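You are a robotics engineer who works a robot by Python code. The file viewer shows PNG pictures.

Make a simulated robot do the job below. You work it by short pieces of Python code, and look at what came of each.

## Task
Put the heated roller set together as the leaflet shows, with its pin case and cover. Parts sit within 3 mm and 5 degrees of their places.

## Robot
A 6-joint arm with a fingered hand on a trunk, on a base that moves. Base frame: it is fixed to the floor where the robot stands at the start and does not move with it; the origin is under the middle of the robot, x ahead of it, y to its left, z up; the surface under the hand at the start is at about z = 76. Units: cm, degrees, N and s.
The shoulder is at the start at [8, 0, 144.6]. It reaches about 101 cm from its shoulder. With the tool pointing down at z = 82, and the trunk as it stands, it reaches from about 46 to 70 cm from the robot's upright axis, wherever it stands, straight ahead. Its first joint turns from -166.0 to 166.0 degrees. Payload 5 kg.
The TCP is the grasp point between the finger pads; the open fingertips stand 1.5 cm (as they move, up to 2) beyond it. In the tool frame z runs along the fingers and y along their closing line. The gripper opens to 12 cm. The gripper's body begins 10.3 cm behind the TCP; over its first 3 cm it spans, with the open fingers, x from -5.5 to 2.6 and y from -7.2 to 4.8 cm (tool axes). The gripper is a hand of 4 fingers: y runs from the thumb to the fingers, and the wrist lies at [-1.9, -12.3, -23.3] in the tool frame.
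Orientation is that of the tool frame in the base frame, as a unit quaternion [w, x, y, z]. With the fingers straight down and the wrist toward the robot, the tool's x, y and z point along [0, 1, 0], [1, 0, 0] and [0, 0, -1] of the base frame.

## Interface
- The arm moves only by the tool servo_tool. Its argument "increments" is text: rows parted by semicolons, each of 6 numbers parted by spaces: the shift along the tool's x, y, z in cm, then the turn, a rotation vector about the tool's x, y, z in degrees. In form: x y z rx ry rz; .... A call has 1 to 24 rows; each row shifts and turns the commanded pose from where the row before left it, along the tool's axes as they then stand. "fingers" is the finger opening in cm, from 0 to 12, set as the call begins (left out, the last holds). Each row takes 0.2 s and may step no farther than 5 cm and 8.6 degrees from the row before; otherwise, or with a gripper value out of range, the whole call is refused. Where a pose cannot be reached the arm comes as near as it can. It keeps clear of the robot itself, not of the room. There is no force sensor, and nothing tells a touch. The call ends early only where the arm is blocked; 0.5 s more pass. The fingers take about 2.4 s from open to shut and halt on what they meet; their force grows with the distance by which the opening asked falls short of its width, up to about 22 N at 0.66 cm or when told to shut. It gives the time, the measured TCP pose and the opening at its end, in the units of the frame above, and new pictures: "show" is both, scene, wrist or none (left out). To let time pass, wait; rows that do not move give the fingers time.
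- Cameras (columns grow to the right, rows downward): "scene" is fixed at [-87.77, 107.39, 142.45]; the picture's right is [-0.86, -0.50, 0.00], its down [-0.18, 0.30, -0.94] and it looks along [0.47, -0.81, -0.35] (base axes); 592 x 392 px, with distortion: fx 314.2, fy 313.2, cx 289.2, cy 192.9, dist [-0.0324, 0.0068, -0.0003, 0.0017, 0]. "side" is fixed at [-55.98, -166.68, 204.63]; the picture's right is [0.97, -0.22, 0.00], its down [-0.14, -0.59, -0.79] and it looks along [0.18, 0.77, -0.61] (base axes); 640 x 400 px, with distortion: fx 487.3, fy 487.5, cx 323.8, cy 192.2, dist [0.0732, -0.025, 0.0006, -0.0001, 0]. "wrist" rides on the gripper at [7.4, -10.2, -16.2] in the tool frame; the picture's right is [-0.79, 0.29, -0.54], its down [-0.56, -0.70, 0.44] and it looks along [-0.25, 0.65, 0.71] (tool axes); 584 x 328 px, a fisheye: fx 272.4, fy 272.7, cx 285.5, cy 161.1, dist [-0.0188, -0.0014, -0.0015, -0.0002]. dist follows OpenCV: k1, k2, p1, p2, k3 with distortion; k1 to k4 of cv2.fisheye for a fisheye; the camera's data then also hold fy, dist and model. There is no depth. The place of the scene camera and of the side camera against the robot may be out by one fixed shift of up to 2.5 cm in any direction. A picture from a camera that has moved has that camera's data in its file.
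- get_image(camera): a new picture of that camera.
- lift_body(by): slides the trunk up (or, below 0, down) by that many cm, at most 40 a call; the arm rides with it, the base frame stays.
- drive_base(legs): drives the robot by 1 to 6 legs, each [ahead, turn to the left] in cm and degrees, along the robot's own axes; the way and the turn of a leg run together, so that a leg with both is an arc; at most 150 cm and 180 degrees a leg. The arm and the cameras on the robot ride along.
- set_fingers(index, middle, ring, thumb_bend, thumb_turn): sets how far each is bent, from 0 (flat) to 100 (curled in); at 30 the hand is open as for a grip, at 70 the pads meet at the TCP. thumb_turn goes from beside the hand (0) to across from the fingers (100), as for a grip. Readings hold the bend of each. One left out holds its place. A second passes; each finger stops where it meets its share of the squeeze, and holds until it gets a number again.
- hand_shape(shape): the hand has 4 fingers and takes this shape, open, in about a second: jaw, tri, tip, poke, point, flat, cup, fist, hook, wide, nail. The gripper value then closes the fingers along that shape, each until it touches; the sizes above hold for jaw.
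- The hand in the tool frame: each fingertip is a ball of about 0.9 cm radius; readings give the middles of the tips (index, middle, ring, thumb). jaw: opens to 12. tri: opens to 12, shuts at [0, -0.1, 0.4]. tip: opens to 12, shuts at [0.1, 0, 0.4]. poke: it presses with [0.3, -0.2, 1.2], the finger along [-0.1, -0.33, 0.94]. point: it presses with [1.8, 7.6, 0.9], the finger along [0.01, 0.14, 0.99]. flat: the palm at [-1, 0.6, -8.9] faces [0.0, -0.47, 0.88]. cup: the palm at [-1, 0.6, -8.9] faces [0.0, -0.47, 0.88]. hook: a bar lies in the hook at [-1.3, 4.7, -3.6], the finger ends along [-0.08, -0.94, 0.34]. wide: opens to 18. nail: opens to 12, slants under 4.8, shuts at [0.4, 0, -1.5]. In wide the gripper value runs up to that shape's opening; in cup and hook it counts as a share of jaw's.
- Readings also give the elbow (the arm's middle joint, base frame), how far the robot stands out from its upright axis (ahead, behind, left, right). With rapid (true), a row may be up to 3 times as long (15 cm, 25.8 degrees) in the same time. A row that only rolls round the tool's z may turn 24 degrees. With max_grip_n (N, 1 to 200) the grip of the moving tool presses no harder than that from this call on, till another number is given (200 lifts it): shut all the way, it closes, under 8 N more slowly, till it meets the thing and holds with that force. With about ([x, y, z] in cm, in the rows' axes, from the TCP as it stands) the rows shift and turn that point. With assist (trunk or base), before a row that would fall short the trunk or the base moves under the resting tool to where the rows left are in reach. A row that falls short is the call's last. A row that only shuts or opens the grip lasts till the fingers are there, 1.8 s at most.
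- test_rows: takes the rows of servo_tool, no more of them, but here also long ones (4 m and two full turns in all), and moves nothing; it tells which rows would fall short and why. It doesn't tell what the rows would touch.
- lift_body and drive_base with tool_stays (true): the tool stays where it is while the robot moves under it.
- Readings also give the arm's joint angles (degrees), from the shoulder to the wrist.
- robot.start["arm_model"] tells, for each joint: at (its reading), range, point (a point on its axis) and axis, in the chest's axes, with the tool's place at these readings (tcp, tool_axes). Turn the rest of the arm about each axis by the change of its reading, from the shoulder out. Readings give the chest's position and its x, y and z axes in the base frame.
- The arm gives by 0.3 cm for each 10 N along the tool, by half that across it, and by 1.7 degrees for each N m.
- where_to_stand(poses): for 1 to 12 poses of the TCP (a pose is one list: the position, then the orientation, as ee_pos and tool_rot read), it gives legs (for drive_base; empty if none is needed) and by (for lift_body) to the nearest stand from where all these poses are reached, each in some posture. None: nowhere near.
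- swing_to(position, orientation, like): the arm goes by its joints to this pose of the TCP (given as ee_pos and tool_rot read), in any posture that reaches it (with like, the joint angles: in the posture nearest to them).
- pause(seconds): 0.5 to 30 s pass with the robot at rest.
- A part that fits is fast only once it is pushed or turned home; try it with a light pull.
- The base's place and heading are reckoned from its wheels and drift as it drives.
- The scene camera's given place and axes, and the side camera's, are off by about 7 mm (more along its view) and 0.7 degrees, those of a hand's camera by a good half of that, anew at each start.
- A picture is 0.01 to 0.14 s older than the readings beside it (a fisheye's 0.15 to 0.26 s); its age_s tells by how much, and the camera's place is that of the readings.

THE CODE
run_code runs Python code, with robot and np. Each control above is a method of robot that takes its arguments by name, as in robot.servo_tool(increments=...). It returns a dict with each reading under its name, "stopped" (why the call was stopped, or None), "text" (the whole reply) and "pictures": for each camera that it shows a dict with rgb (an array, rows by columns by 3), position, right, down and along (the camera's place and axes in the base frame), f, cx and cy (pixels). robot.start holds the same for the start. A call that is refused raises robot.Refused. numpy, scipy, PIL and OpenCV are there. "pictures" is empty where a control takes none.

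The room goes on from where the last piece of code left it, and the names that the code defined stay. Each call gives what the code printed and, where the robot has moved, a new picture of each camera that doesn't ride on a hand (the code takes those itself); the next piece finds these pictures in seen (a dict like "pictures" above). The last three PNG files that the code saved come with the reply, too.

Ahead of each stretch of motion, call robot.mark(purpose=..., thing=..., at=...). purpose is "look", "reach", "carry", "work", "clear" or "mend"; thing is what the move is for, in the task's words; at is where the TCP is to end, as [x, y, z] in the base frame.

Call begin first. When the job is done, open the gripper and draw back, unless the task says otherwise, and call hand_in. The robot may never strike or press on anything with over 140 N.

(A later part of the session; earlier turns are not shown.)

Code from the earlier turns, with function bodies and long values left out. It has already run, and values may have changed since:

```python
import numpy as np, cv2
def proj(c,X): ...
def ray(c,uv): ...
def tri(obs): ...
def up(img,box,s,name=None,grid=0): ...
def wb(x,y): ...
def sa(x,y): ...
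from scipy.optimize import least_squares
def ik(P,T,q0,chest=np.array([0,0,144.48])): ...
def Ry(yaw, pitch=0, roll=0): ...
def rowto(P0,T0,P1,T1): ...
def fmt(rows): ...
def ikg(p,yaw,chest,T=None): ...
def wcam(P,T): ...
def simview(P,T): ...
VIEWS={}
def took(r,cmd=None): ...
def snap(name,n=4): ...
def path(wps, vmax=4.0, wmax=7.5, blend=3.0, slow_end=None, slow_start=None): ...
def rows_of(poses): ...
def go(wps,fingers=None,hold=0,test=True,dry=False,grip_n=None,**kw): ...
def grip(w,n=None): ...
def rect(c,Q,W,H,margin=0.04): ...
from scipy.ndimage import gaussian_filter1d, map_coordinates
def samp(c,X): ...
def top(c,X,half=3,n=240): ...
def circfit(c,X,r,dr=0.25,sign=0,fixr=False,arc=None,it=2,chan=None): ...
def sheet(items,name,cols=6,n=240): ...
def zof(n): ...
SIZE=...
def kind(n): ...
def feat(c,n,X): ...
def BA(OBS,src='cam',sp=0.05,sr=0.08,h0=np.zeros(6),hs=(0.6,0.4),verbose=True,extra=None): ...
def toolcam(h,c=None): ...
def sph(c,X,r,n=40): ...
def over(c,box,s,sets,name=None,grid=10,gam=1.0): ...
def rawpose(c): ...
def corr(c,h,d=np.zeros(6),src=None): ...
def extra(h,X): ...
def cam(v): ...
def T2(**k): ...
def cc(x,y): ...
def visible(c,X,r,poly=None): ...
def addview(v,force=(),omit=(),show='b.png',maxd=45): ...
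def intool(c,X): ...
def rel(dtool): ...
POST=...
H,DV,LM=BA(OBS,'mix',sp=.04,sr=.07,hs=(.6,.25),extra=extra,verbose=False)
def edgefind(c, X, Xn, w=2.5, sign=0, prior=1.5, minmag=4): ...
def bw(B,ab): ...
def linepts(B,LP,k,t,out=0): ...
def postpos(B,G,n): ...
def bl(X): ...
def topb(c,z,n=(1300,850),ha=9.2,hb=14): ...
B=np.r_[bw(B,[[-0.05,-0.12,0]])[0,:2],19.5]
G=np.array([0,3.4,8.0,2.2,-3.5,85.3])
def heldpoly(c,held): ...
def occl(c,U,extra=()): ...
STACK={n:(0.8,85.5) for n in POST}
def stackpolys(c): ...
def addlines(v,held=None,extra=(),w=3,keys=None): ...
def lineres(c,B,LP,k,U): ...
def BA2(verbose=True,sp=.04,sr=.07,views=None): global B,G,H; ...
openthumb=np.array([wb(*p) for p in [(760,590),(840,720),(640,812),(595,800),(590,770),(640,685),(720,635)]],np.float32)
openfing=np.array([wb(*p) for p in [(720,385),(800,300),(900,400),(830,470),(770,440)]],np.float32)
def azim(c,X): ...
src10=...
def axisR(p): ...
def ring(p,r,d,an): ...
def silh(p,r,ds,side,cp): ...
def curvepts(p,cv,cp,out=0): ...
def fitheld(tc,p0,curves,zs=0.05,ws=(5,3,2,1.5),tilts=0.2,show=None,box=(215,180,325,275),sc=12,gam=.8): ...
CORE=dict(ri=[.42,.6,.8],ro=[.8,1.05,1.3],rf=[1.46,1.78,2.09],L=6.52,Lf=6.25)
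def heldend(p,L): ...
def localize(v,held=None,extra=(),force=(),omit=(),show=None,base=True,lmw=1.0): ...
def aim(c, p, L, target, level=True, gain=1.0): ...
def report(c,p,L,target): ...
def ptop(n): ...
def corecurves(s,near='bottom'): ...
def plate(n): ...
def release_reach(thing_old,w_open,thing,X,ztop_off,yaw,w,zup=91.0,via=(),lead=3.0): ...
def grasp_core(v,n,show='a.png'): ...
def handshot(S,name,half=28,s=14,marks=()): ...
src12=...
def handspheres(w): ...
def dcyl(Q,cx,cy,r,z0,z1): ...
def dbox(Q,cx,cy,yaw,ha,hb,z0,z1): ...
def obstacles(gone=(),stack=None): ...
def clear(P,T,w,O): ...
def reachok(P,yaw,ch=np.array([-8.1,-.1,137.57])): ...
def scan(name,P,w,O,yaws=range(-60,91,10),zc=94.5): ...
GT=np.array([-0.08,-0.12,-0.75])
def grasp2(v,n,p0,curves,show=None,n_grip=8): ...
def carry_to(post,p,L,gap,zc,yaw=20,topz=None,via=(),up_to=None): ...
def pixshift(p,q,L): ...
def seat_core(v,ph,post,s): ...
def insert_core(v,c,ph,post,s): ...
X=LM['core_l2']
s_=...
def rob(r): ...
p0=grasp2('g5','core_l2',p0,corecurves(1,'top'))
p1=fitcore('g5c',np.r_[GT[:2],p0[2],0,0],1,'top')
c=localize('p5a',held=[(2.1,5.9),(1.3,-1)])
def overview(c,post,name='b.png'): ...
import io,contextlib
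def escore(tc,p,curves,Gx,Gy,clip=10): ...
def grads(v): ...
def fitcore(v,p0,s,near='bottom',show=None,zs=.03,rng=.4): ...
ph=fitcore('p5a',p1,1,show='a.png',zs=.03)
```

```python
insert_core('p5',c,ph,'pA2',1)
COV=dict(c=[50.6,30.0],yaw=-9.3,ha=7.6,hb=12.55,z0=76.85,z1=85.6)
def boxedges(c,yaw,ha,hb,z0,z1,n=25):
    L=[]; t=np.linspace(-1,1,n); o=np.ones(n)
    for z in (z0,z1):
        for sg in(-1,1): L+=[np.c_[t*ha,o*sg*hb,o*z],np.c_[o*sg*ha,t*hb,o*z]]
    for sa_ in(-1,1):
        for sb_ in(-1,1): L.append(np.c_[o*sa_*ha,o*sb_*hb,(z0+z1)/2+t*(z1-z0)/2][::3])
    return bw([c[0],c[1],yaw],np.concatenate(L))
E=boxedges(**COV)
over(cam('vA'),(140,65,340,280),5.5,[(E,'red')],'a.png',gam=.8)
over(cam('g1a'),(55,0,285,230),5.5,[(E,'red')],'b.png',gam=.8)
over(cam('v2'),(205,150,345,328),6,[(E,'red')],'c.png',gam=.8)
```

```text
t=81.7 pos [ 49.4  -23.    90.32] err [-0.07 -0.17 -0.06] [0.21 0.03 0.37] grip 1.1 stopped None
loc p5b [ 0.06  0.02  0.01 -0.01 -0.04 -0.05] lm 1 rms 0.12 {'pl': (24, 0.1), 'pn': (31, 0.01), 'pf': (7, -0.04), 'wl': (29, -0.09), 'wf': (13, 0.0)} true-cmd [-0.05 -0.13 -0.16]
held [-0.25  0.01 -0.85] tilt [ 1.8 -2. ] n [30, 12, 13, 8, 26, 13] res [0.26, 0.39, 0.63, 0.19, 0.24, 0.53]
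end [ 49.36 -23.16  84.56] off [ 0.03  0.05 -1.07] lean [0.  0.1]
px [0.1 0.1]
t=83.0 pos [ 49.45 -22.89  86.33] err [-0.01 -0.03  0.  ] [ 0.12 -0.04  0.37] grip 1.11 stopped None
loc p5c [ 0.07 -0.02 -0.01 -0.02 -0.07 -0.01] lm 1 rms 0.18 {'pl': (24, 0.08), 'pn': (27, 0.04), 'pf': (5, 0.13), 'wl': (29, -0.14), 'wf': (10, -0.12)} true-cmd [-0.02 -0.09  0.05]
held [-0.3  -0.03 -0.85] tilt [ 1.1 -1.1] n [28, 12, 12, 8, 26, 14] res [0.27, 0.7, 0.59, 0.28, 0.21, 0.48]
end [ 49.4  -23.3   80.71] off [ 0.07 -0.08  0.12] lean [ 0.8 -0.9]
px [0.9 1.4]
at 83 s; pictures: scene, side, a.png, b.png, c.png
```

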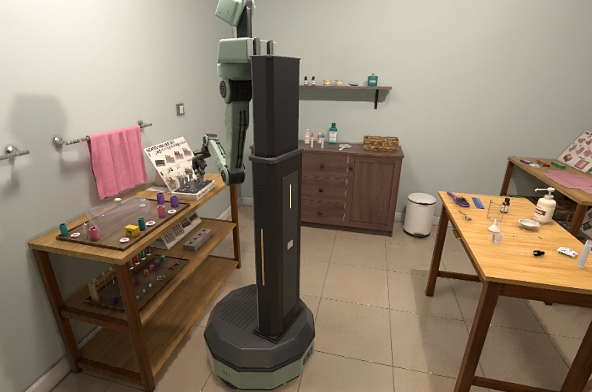

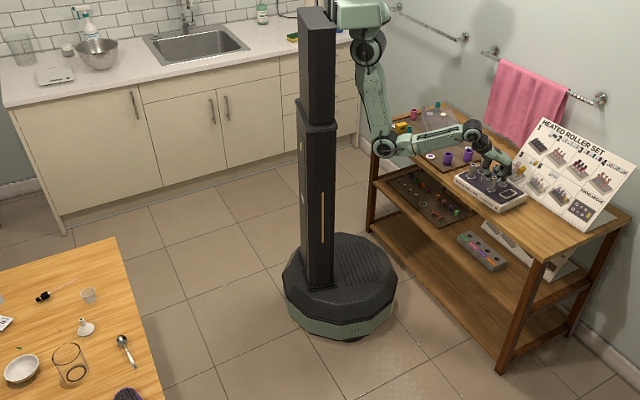

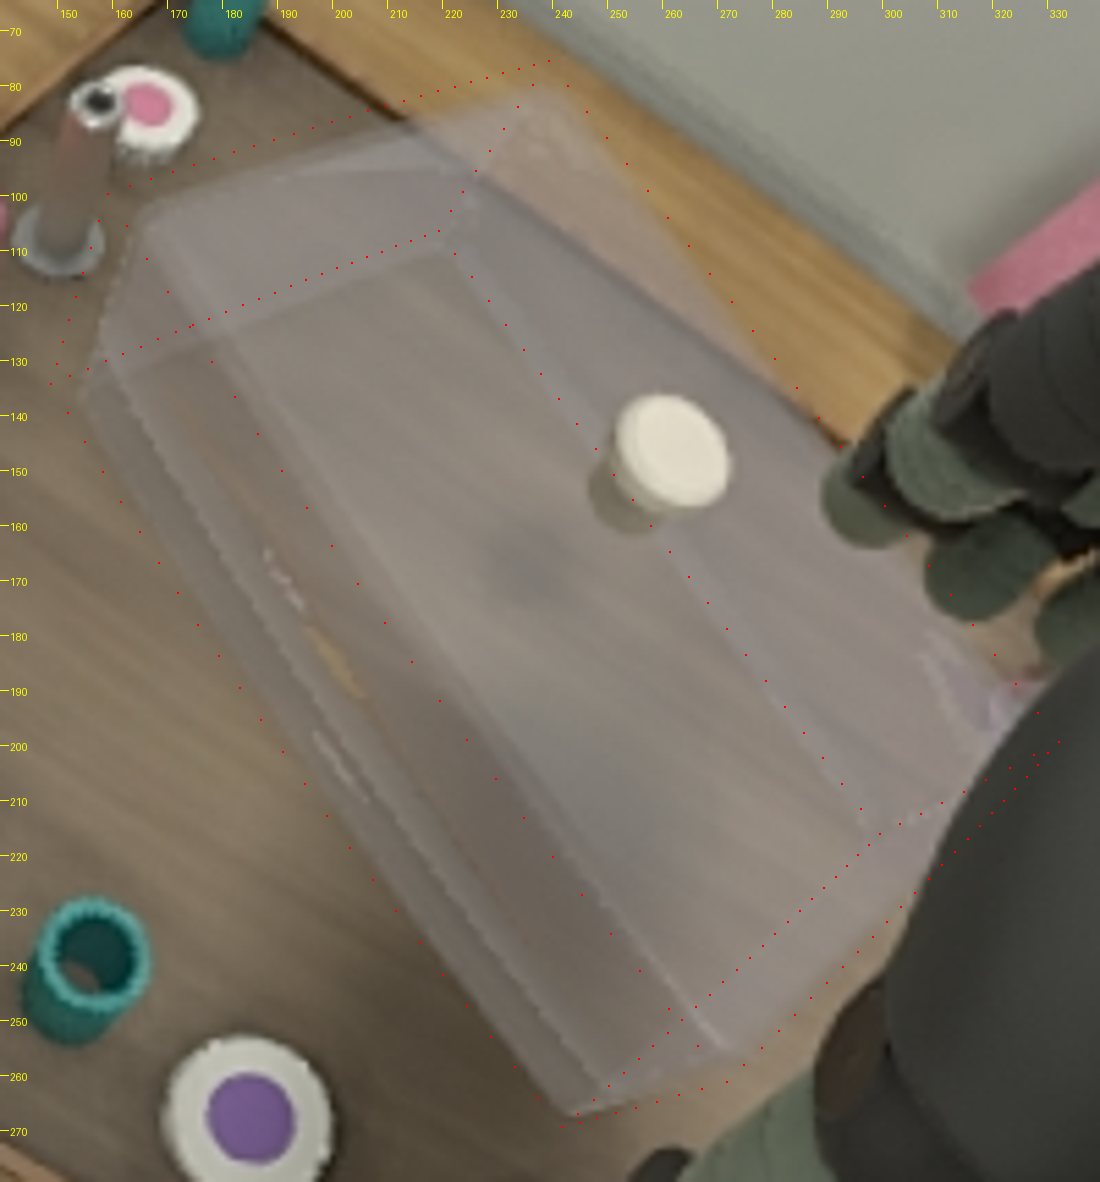

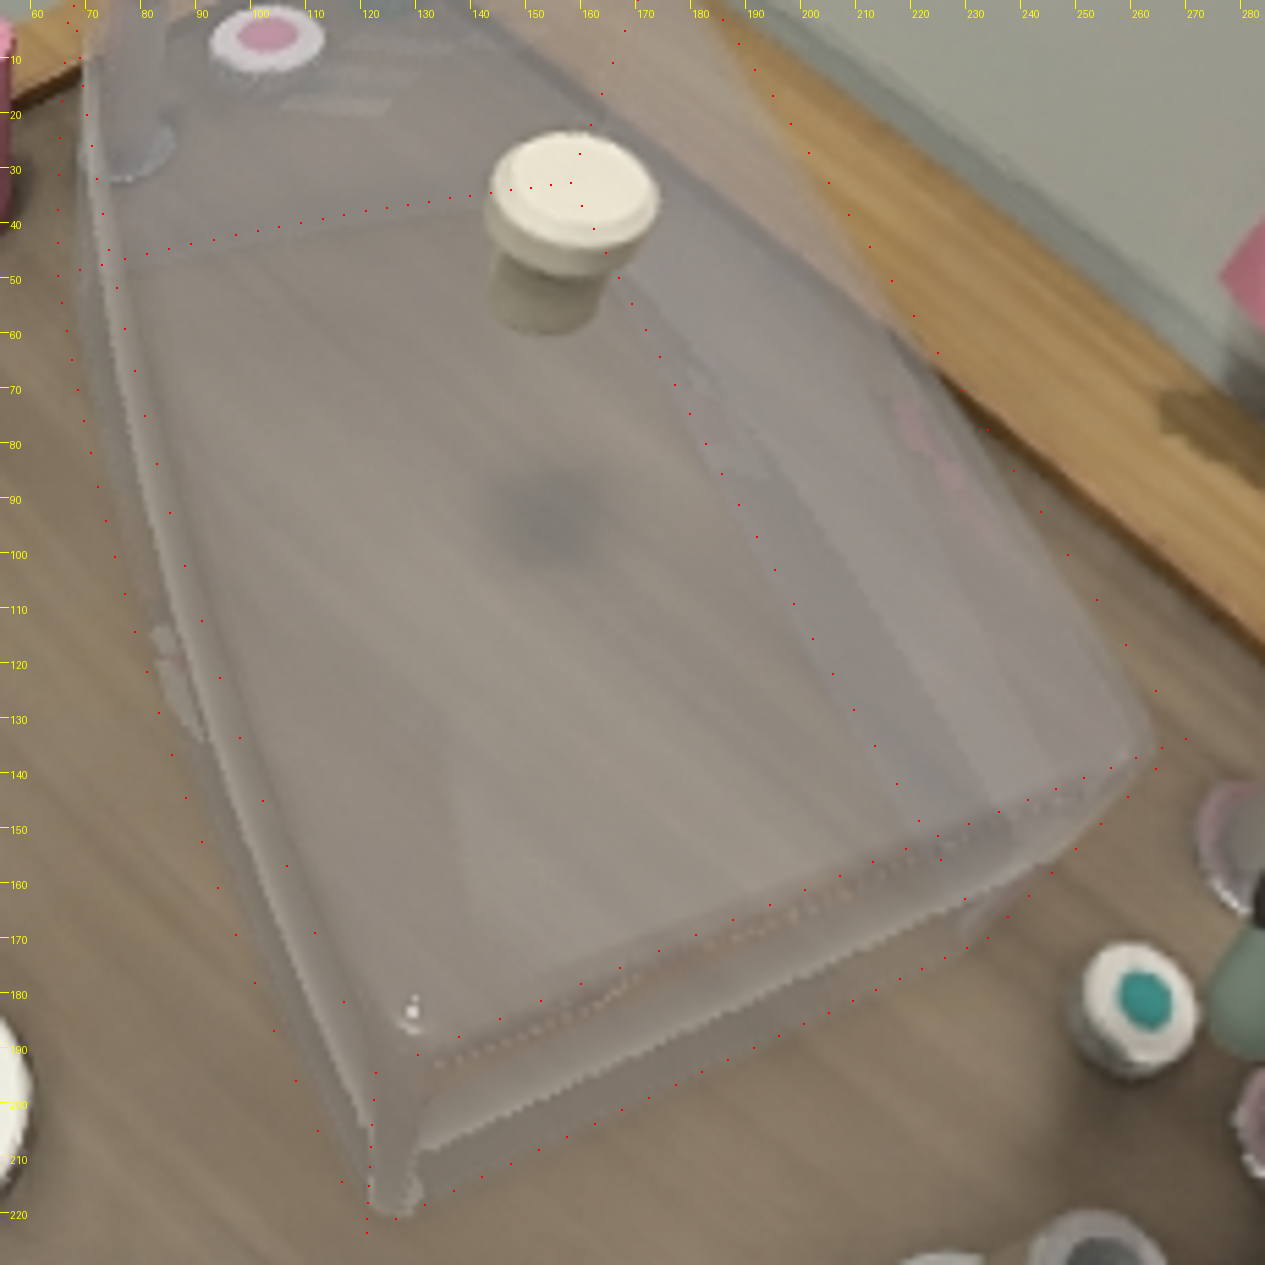

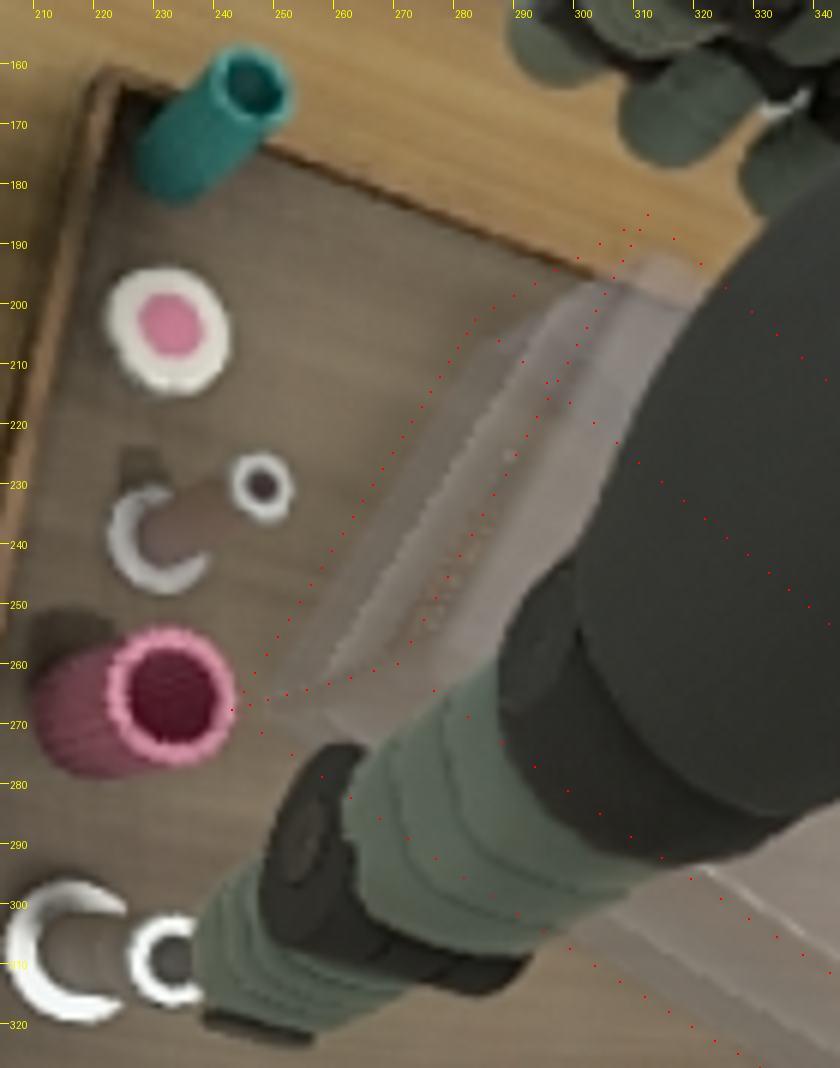

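```python
def covline(x,k,t,out=0,z0=76.92):
    ax,sg,top_={'nb':(0,-1,0),'fb':(0,1,0),'lb':(1,1,0),'rb':(1,-1,0),'nt':(0,-1,1),'ft':(0,1,1),'lt':(1,1,1),'rt':(1,-1,1)}[k]
    ab=np.zeros((len(t),3)); ab[:,ax]=sg*(x[3+ax]+out); ab[:,1-ax]=t; ab[:,2]=x[5] if top_ else z0
    return bw(x[:3],ab)
xc=np.array([50.65,29.8,-9.3,7.35,12.25,85.3])
use={'vA':['nb','lt','ft'],'g1a':['nb','rb','ft'],'vB':['nb','rb','ft'],'v2':['lb'],'v0':['lb'],'p1a':['rb','nb','ft'],'g2a':['rb','ft'],'p3a':['rb','nb'],'g5a':['nb']}
for w in (4,2.5,2):
    EO=[]
    for v,ks in use.items():
        c=cam(v)
        for k in ks:
            t=np.linspace(-11,11,44) if k[0] in 'nf' else np.linspace(-6.2,6.2,28)
            U,N,b,ok,tt=edgefind(c,covline(xc,k,t),covline(xc,k,t,.1),w=w,sign=(0.5,0,-1),minmag=1.0)
            ok&=~occl(c,U,[openthumb,openfing] if v in('vA','vB','v0','v2') else [])
            if ok.sum()>3: EO.append((v,k,U[ok]))
    def f(x):
        r=[]
        for v,k,U in EO:
            c=CC[v]; E=covline(x,k,np.array([-5,5.]))-c['position']; n=np.cross(*E); n/=np.linalg.norm(n); r.append(ray(c,U)@n*272)
        return np.concatenate(r)
    CC={v:cam(v) for v in use}
    s=least_squares(f,xc,loss='cauchy',f_scale=.4); xc=s.x; print(xc.round(2),np.median(np.abs(s.fun)).round(2))
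i=0
for v,k,U in EO: print(v,k,len(U),np.median(s.fun[i:i+len(U)]).round(2),end='; '); i+=len(U)
COV=dict(c=xc[:2],yaw=xc[2],ha=xc[3],hb=xc[4],z0=76.92,z1=xc[5]); E=boxedges(**COV)
over(cam('g1a'),(55,0,285,230),5.5,[(E,'red')],'b.png',gam=.8)
# knob
ko=[]
for v in ['vA','g1a','g2a','vB']:
    c=cam(v); X,r,e=circfit(c,[50.5,29.85,88.25],1.4,.3,sign=-1,it=3); ko.append((c,proj(c,X)[0])); print(v,X.round(2),round(r,2),round(e,3))
print(tri(ko))
exec(src12.replace("(dbox,50.6,30,-9.3,7.7,12.6,76.8,85.6)","(dbox,xc[0],xc[1],xc[2],xc[3]+.05,xc[4]+.05,76.8,xc[5]+.3)").replace("(dbox,76.6+1,8.3,15.2,1.4,19.5,82.5,117)","(dbox,76.3+1,8.3,15.2,1.7,19.5,82.5,117)"))
for w in (2.6,3.0):
    for dz in (.75,.5): scan('l1 %.1f %.2f'%(w,dz),LM['core_l1']-[0,0,dz],w,obstacles(gone=['core_l1']),range(-40,61,10))
```

```text
[50.56 29.76 -9.62  7.3  12.3  85.53] 0.28
[50.55 29.75 -9.62  7.3  12.32 85.52] 0.29
[50.55 29.75 -9.63  7.31 12.32 85.52] 0.28
vA nb 44 0.21; vA lt 28 0.64; vA ft 24 -0.08; g1a nb 44 -0.25; g1a rb 28 0.56; g1a ft 39 0.15; vB nb 44 0.11; vB rb 28 -0.18; vB ft 35 0.15; v2 lb 18 -0.18; v0 lb 26 -0.18; p1a rb 28 -0.19; p1a nb 44 -1.58; p1a ft 28 -0.09; g2a rb 28 1.0; g2a ft 38 -0.12; p3a rb 28 -0.57; p3a nb 42 -0.08; g5a nb 7 0.33; vA [50.53 29.68 88.25] 1.5 0.024
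g1a [50.56 29.69 88.25] 1.5 0.018
g2a [50.55 29.6  88.25] 1.49 0.013
vB [50.55 29.66 88.25] 1.48 0.016
(array([50.56572319, 29.68441593, 88.21877116]), [array([ 0., -0.]), array([0. , 0.2]), array([-0. , -0.4]), array([-0. ,  0.1])])
l1 2.6 0.75  -40:0.1 -30:0.2 -20:0.4 -10:0.3 0:0.2 10:0.2 20:0.3 30:0.6 40:0.7 50:0.4 60:0.1
l1 2.6 0.50  -40:0.2 -30:0.5 -20:0.6 -10:0.4 0:0.3 10:0.3 20:0.5 30:0.7 40:0.8 50:0.4 60:0.2
l1 3.0 0.75  -40:0.0 -30:0.2 -20:0.4 -10:0.1 0:0.0 10:0.0 20:0.2 30:0.5 40:0.6 50:0.2 60:-0.1
l1 3.0 0.50  -40:0.1 -30:0.5 -20:0.5 -10:0.3 0:0.1 10:0.2 20:0.3 30:0.6 40:0.7 50:0.3 60:-0.0
at 83 s; pictures: b.png
```

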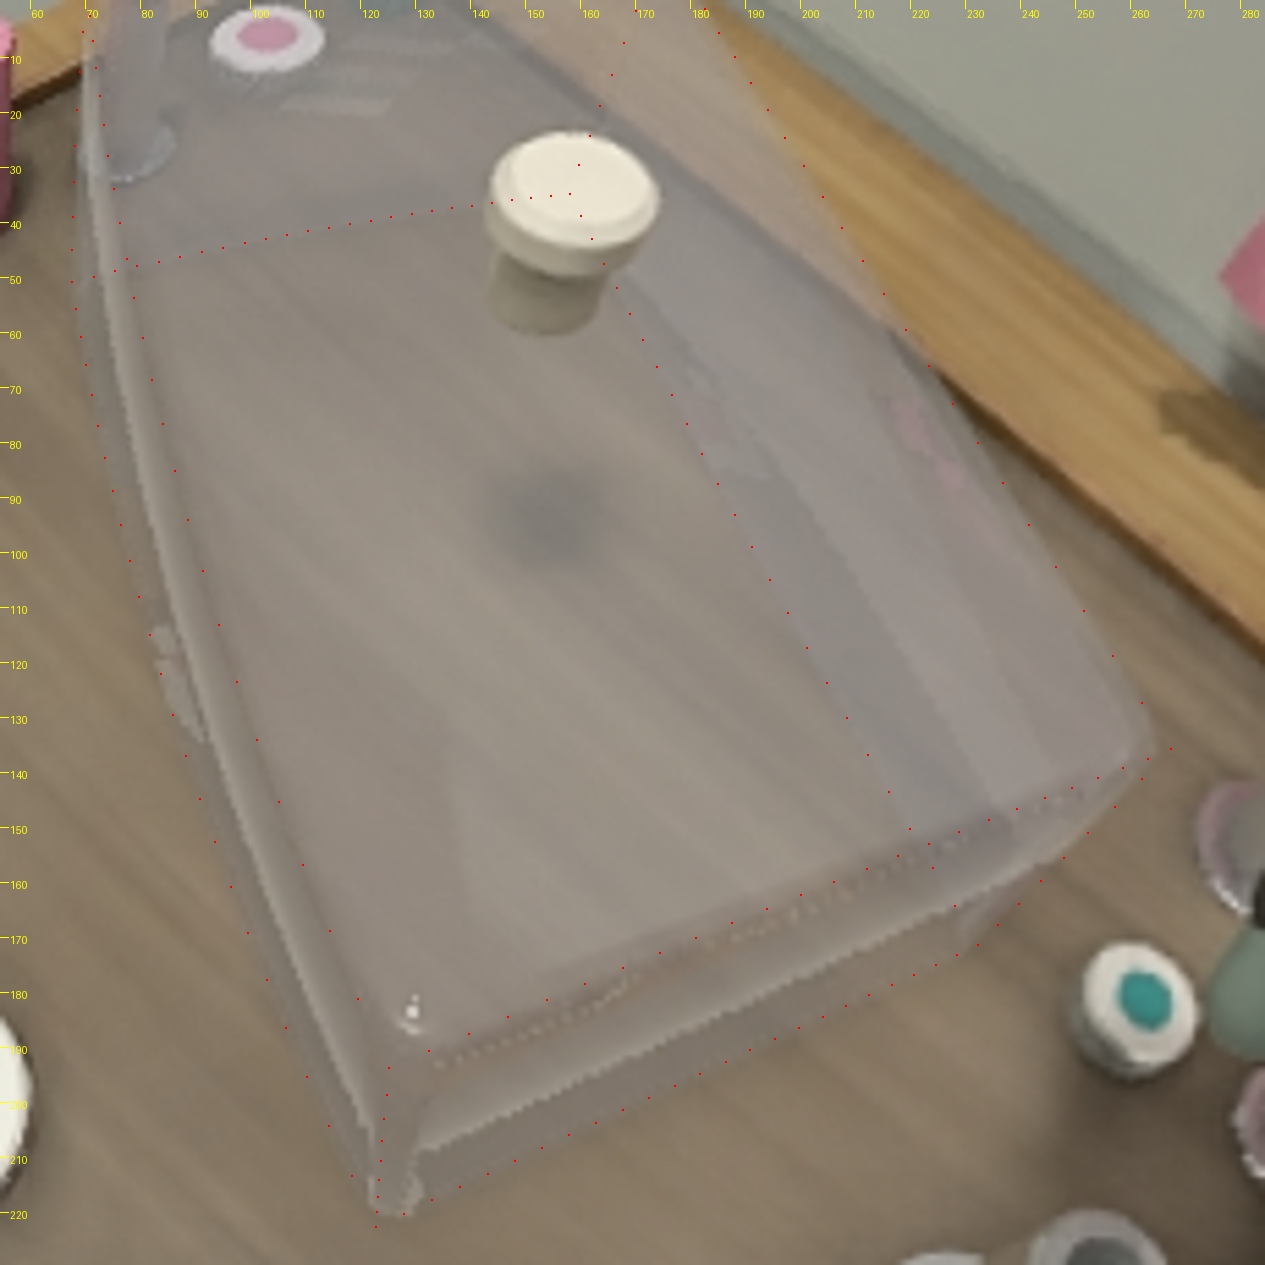

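```python
release_reach('medium core',3.4,'thin core',LM['core_l1'],3.6,37,2.8,zup=92.5,via=[((45,22,93.5),Ry(20))],lead=4)
snap('g6a',6); c=localize('g6a',force=['core_l1','pinkcap_far'],base=False,show='b.png'); up(c['rgb'],(0,0,584,328),2.5,'a.png')
X=LM['core_l1']; print(intool(c,X))
p0=fitheld(toolcam(H,VIEWS['g6a']),np.r_[intool(c,X),0,0],corecurves(0,'top'),ws=(3,2,1.5),tilts=.005,zs=.02)
```

```text
t=84.6 pos [ 49.58 -22.93  86.11] err [ 0.12 -0.07 -0.22] [0.22 0.03 0.3 ] grip 3.52 stopped None
  tips [[1.09, 2.62, 0.49], [-1.11, 2.63, 0.44], [-3.34, -0.84, -6.64], [-0.01, -2.72, 0.3]] [59.0, 59.0, 95.0, 58.0, 100.0]
t=89.5 pos [48.14 47.51 87.09] err [-0.06 -0.02 -0.15] [0.05 0.1  0.02] grip 2.7 stopped None
loc g6a [ 0.01 -0.07  0.05  0.07 -0.02  0.01] lm 3 rms 0.07 {} true-cmd [-0.02 -0.02 -0.11]
[-0.09325851  0.01593886  3.68750442]
held [-0.09  0.04  3.68] tilt [0.2 0. ] n [30, 12, 14, 8, 26, 14] res [0.24, 0.16, 0.59, 0.13, 0.18, 0.28]
at 90 s; pictures: scene, side, b.png, a.png
```

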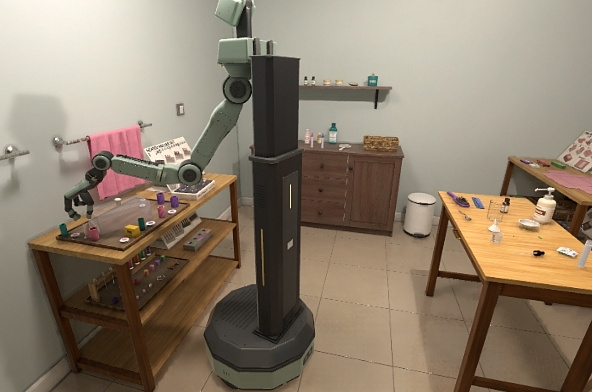

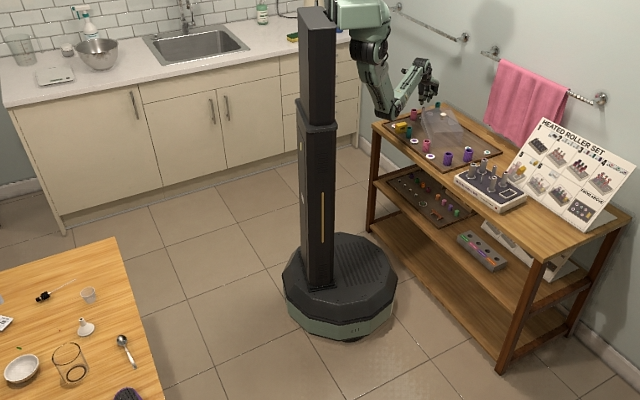

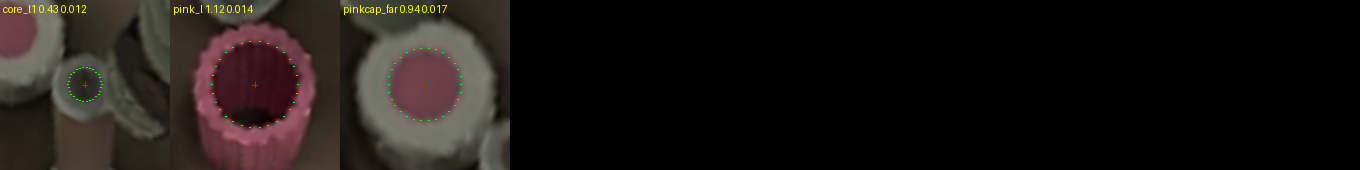

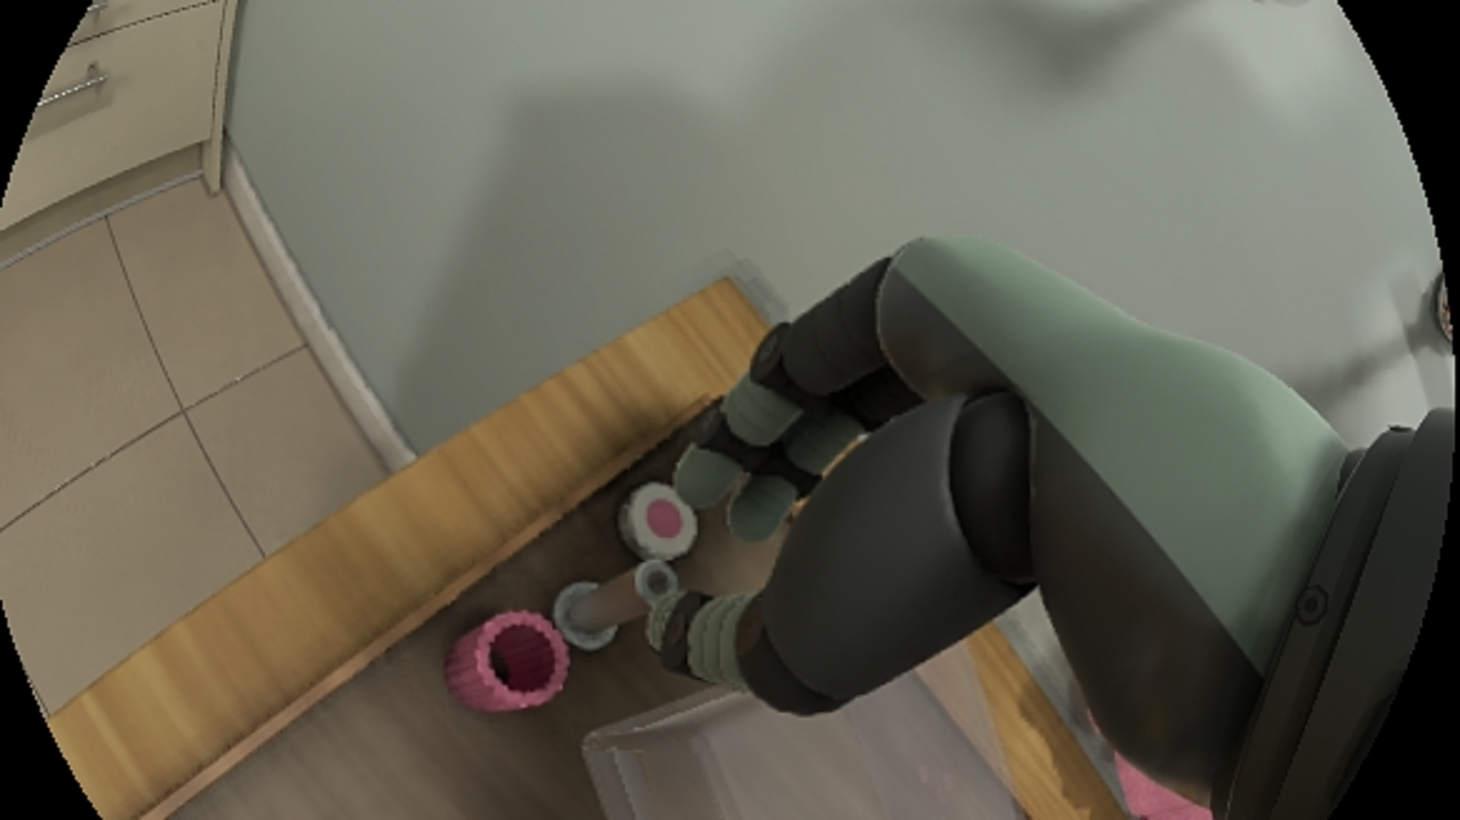

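```python
GT=np.array([-0.12,-0.08,-0.58])
p0=grasp2('g6','core_l1',p0,corecurves(0,'top'))
p1=fitcore('g6c',np.r_[GT[:2],p0[2],0,0],0,'top',rng=.2)
robot.mark(purpose='carry',thing='thin core onto the front thin post',at=[47.4,-17.9,86.5])
carry_to('pA1',p1,6.52,1.1,95.3,yaw=-8,up_to=95,via=[((43,25,95.3),Ry(25))])
snap('p6a',6); c=localize('p6a',held=[(1.8,6.1),(1.0,-1)])
ph=fitcore('p6a',p1,0,show='a.png',zs=.03); report(c,ph,6.52,ptop('pA1')); overview(c,'pA1')
```

```text
t=90.8 pos [48.06 47.63 82.91] err [-0.21  0.   -0.07] [-0.05  0.15  0.02] grip 2.7 stopped None
loc g6b [-0.   -0.05  0.    0.08  0.    0.03] lm 1 rms 0.01 {} true-cmd [-0.13  0.   -0.03]
held [-0.24  0.06 -0.5 ] tilt [ 0.7 -0.6] n [30, 12, 14, 8, 26, 13] res [0.29, 0.33, 0.68, 0.13, 0.27, 0.18]
t=92.1 pos [48.07 47.64 82.92] err [-0.2   0.01 -0.06] [0.05 0.1  0.02] grip 0.74 stopped None
  tips [[1.06, 0.89, 0.51], [-1.1, 1.3, 0.57], [-3.28, -0.82, -6.68], [-0.03, -1.59, 0.36]] [70.0, 67.0, 95.0, 66.0, 100.0]
held [-0.18  0.01 -0.52] tilt [-0.  -1.5] n [28, 11, 14, 8, 26, 14] res [0.59, 0.2, 0.32, 0.24, 0.6, 0.26]
t=97.1 pos [ 47.65 -17.83  92.72] err [ 0.05 -0.14 -0.21] [-0.14  0.33  0.13] grip 0.54 stopped None
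loc p6a [ 0.02  0.05 -0.04 -0.02 -0.02  0.09] lm 4 rms 0.08 {'pl': (24, -0.02), 'pn': (23, 0.04), 'pf': (6, -0.08), 'wf': (12, -0.06)} true-cmd [ 0.08 -0.13 -0.19]
held [-0.21  0.01 -0.52] tilt [ 1.8 -1.2] n [30, 12, 12, 8, 26, 11] res [0.25, 0.33, 0.76, 0.09, 0.26, 0.57]
end [ 47.51 -17.83  86.75] off [0.06 0.1  1.11] lean [-1.3  1.8]
at 97 s; pictures: scene, side, a.png, b.png
```

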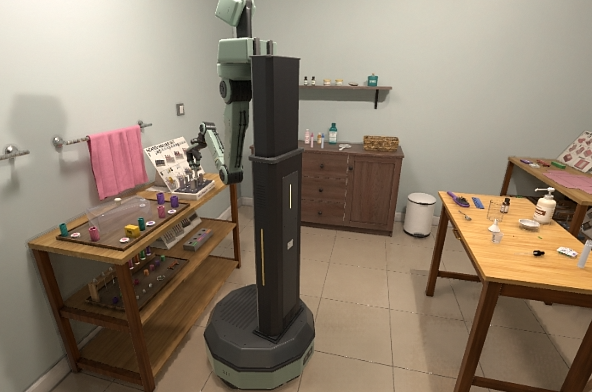

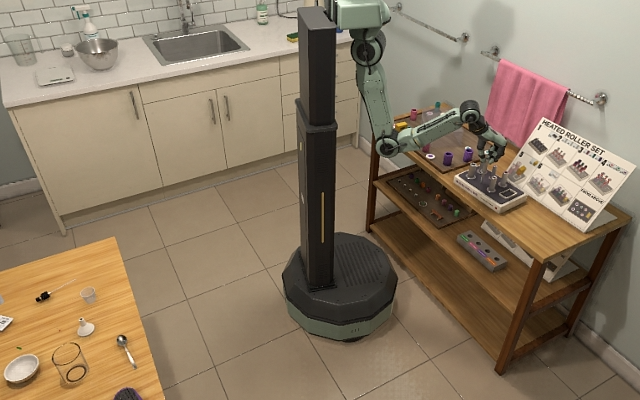

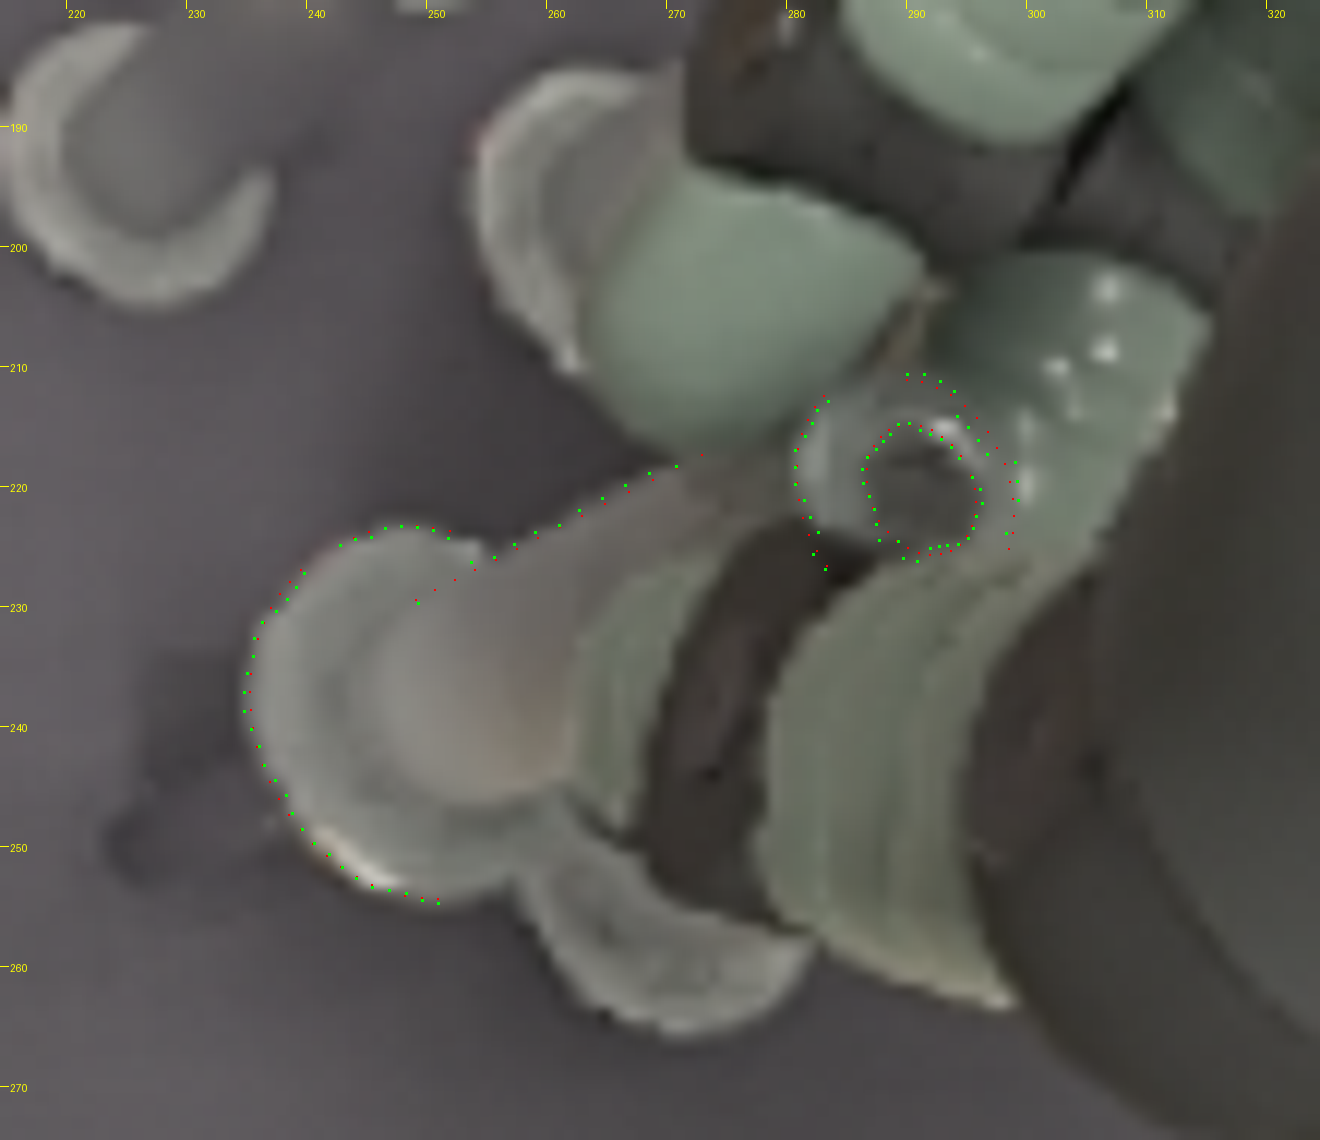

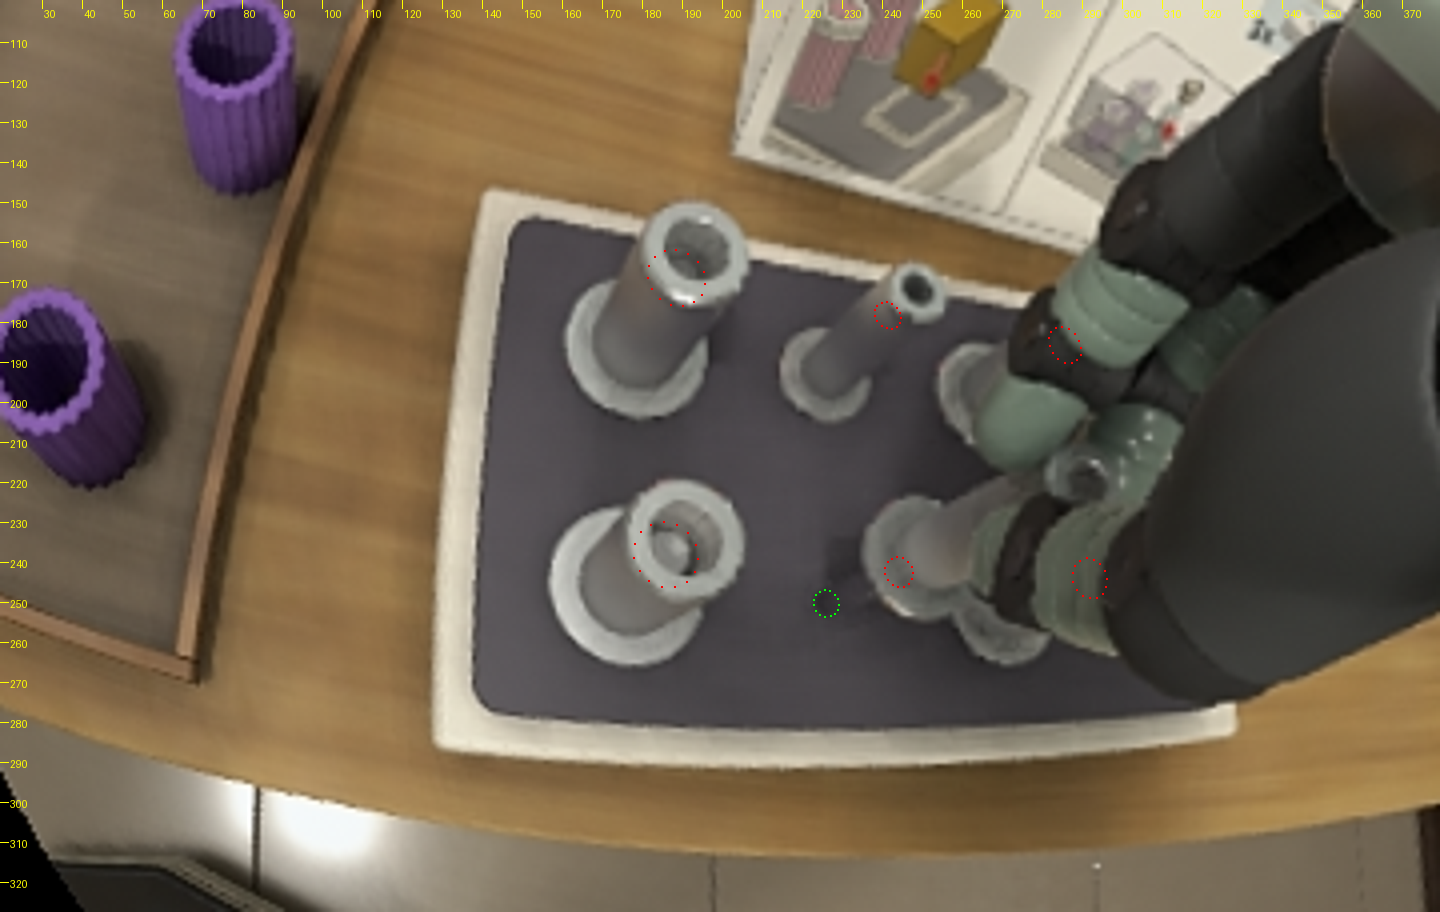

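```python
insert_core('p6',c,ph,'pA1',0)
WR=[3.2,3.9,4.6]
for n in ['pur1','pur2','pink_near','pink_l','teal_near','teal_far']:
    scan(n,LM[n]-[0,0,.55],WR[SIZE[n]]+.2,obstacles(gone=[n]))
print('neighbours bare cores / all rollers')
for n in POST:
    for lv in (1,2):
        scan(n+' %d'%lv,np.r_[postpos(B,G,n)[:2],85.85],WR[SIZE[n]]-.2,obstacles(stack={k:lv for k in POST if k!=n}),range(-50,61,10))
# measure the seated cores' tops
for v in ['p5a','p6a','p4a']:
    c=cam(v)
    for n in POST:
        if (v,n) in (('p5a','pA1'),('p5a','pA2'),('p6a','pA1'),('p4a','pA1'),('p4a','pA2'),('p4a','pB1')): continue
        X=np.r_[postpos(B,G,n)[:2],87.15]
        if not visible(c,X,1.0): continue
        Y,r,e=circfit(c,X,CORE['ri'][SIZE[n]],.2,sign=1,it=3); print(v,n,(Y-X).round(2),round(r,2),round(e,3),(X-c['position']).round(1))
```

```text
t=98.6 pos [ 47.57 -17.67  90.56] err [ 0.16 -0.08 -0.16] [ 0.22  0.32 -0.03] grip 0.51 stopped None
loc p6b [ 0.05  0.09  0.05 -0.08 -0.    0.09] lm 4 rms 0.12 {'pl': (24, -0.06), 'pn': (21, 0.08), 'pf': (6, -0.02), 'wf': (10, 0.05)} true-cmd [ 0.05 -0.07 -0.12]
held [-0.23 -0.01 -0.52] tilt [ 1.1 -0.2] n [30, 12, 14, 8, 26, 14] res [0.37, 0.35, 0.55, 0.24, 0.25, 0.62]
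end [ 47.5  -17.92  84.6 ] off [ 0.04  0.01 -1.03] lean [ 0.8 -0.4]
px [0.3 1.1]
t=100.3 pos [ 47.35 -17.75  86.58] err [-0.04 -0.15 -0.04] [0.2  0.16 0.05] grip 0.45 stopped None
loc p6c [ 0.08  0.    0.07  0.04 -0.02  0.04] lm 3 rms 0.05 {'pl': (24, -0.02), 'pn': (17, -0.08), 'pf': (6, 0.05), 'wf': (9, 0.14)} true-cmd [ 0.05 -0.04  0.02]
held [-0.24  0.15 -0.52] tilt [-0.3 -1. ] n [30, 11, 14, 8, 26, 14] res [0.38, 0.52, 0.42, 0.46, 0.18, 0.36]
end [ 47.55 -18.07  80.65] off [ 0.09 -0.15  0.06] lean [ 0.  -1.7]
px [1.8 1.8]
pur1  -60:3.0X -50:3.0X -40:3.1 -30:3.0 -20:2.5 -10:2.3 0:2.4 10:2.3 20:2.3 30:2.6 40:3.2 50:3.7 60:3.5 70:3.3X 80:3.2X 90:3.2X
pur2  -60:3.0 -50:2.9 -40:2.9 -30:3.0 -20:2.9 -10:2.9 0:3.0 10:3.0 20:3.2 30:3.3 40:3.1 50:3.1 60:3.0 70:3.0 80:3.1X 90:3.1X
pink_near  -60:2.6X -50:2.7X -40:2.4X -30:1.9X -20:1.3 -10:0.6 0:-0.4 10:-1.3 20:-1.8 30:-1.4 40:-1.8 50:-1.5 60:-0.7 70:-0.1 80:-0.6X 90:-0.5X
pink_l  -60:-1.3X -50:-1.7X -40:-1.5 -30:-0.7 -20:0.1 -10:-0.4 0:-0.5 10:-0.1 20:0.3 30:0.4 40:0.5 50:0.8 60:1.2 70:1.7 80:1.6 90:0.9
teal_near  -60:0.7X -50:0.9X -40:1.2X -30:1.6X -20:2.0X -10:2.5 0:2.5 10:2.5 20:2.0 30:1.5 40:1.0 50:0.7 60:0.4 70:0.3 80:0.2 90:0.2
teal_far  -60:2.9X -50:2.9X -40:2.9X -30:3.0X -20:3.0X -10:2.9X 0:2.8X 10:2.7 20:2.7 30:2.7 40:2.7 50:2.8 60:3.0 70:2.9X 80:2.9X 90:2.9X
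neighbours bare cores / all rollers
pB0 1  -50:-0.7 -40:0.0 -30:0.8 -20:1.6 -10:1.3 0:0.7 10:0.3 20:0.2 30:0.3 40:0.8 50:1.4 60:2.1
pB0 2  -50:-0.7 -40:-0.3 -30:0.4 -20:1.1 -10:1.0 0:0.4 10:0.1 20:-0.0 30:0.1 40:0.5 50:1.0 60:1.7
pB1 1  -50:-0.5 -40:-0.2 -30:0.4 -20:1.1 -10:1.7 0:1.8 10:1.5 20:1.4 30:1.5 40:1.8 50:1.6 60:0.9
pB1 2  -50:-0.6 -40:-0.4 -30:0.1 -20:0.7 -10:1.2 0:1.5 10:1.2 20:1.1 30:1.2 40:1.5 50:1.0 60:0.4
pB2 1  -50:0.5 -40:1.1 -30:1.7 -20:2.4 -10:1.8 0:1.2 10:0.9 20:0.8 30:0.9 40:1.3 50:1.8 60:1.3
pB2 2  -50:0.3 -40:0.8 -30:1.4 -20:2.0 -10:1.4 0:1.0 10:0.6 20:0.5 30:0.7 40:1.0 50:1.5 60:0.9
pA0 1  -50:-0.7 -40:0.0 -30:0.8 -20:0.9 -10:0.2 0:-0.3 10:-0.4 20:-0.1 30:-0.4 40:-0.3 50:0.2X 60:1.0X
pA0 2  -50:-0.7 -40:-0.3 -30:0.4 -20:0.5 -10:-0.1 0:-0.4 10:-0.4 20:-0.2 30:-0.5 40:-0.4 50:-0.1X 60:0.6X
pA1 1  -50:-0.5 -40:-0.2 -30:0.4 -20:1.1 -10:1.0 0:0.6 10:0.6 20:0.9 30:0.6 40:0.7 50:1.1X 60:0.9X
pA1 2  -50:-0.6 -40:-0.4 -30:0.1 -20:0.7 -10:0.9 0:0.6 10:0.6 20:0.9 30:0.6 40:0.7 50:0.9X 60:0.4X
pA2 1  -50:0.5 -40:1.1 -30:1.7 -20:1.2 -10:0.6 0:0.2 10:0.1 20:0.4 30:0.1 40:0.2 50:0.6 60:1.3X
pA2 2  -50:0.3 -40:0.8 -30:1.4 -20:0.9 -10:0.4 0:0.1 10:0.1 20:0.4 30:0.1 40:0.1 50:0.4 60:0.9X
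p5a pB0 [-0.03 -0.03  0.  ] 0.81 0.01 [ 10.2   3.3 -21.7]
p5a pB1 [ 0.02 -0.06  0.  ] 0.44 0.008 [ 12.1  -2.2 -21.7]
p5a pB2 [ 0.08 -0.03  0.  ] 0.61 0.017 [ 14.   -7.4 -21.7]
p5a pA0 [ 0.01 -0.02  0.  ] 0.82 0.008 [  3.7   1.  -21.7]
p6a pB0 [-0.02 -0.03  0.  ] 0.8 0.009 [ 13.1  -1.3 -22. ]
p6a pB1 [ 0.02 -0.02  0.  ] 0.43 0.008 [ 15.   -6.7 -22. ]
p6a pA0 [0.04 0.   0.  ] 0.81 0.014 [  6.6  -3.6 -22. ]
p4a pB0 [-0.07 -0.03  0.  ] 0.81 0.012 [  8.5  -1.4 -21.6]
p4a pA0 [0.   0.01 0.  ] 0.82 0.012 [  2.1  -3.7 -21.6]
at 100 s; pictures: scene, side, a.png
```

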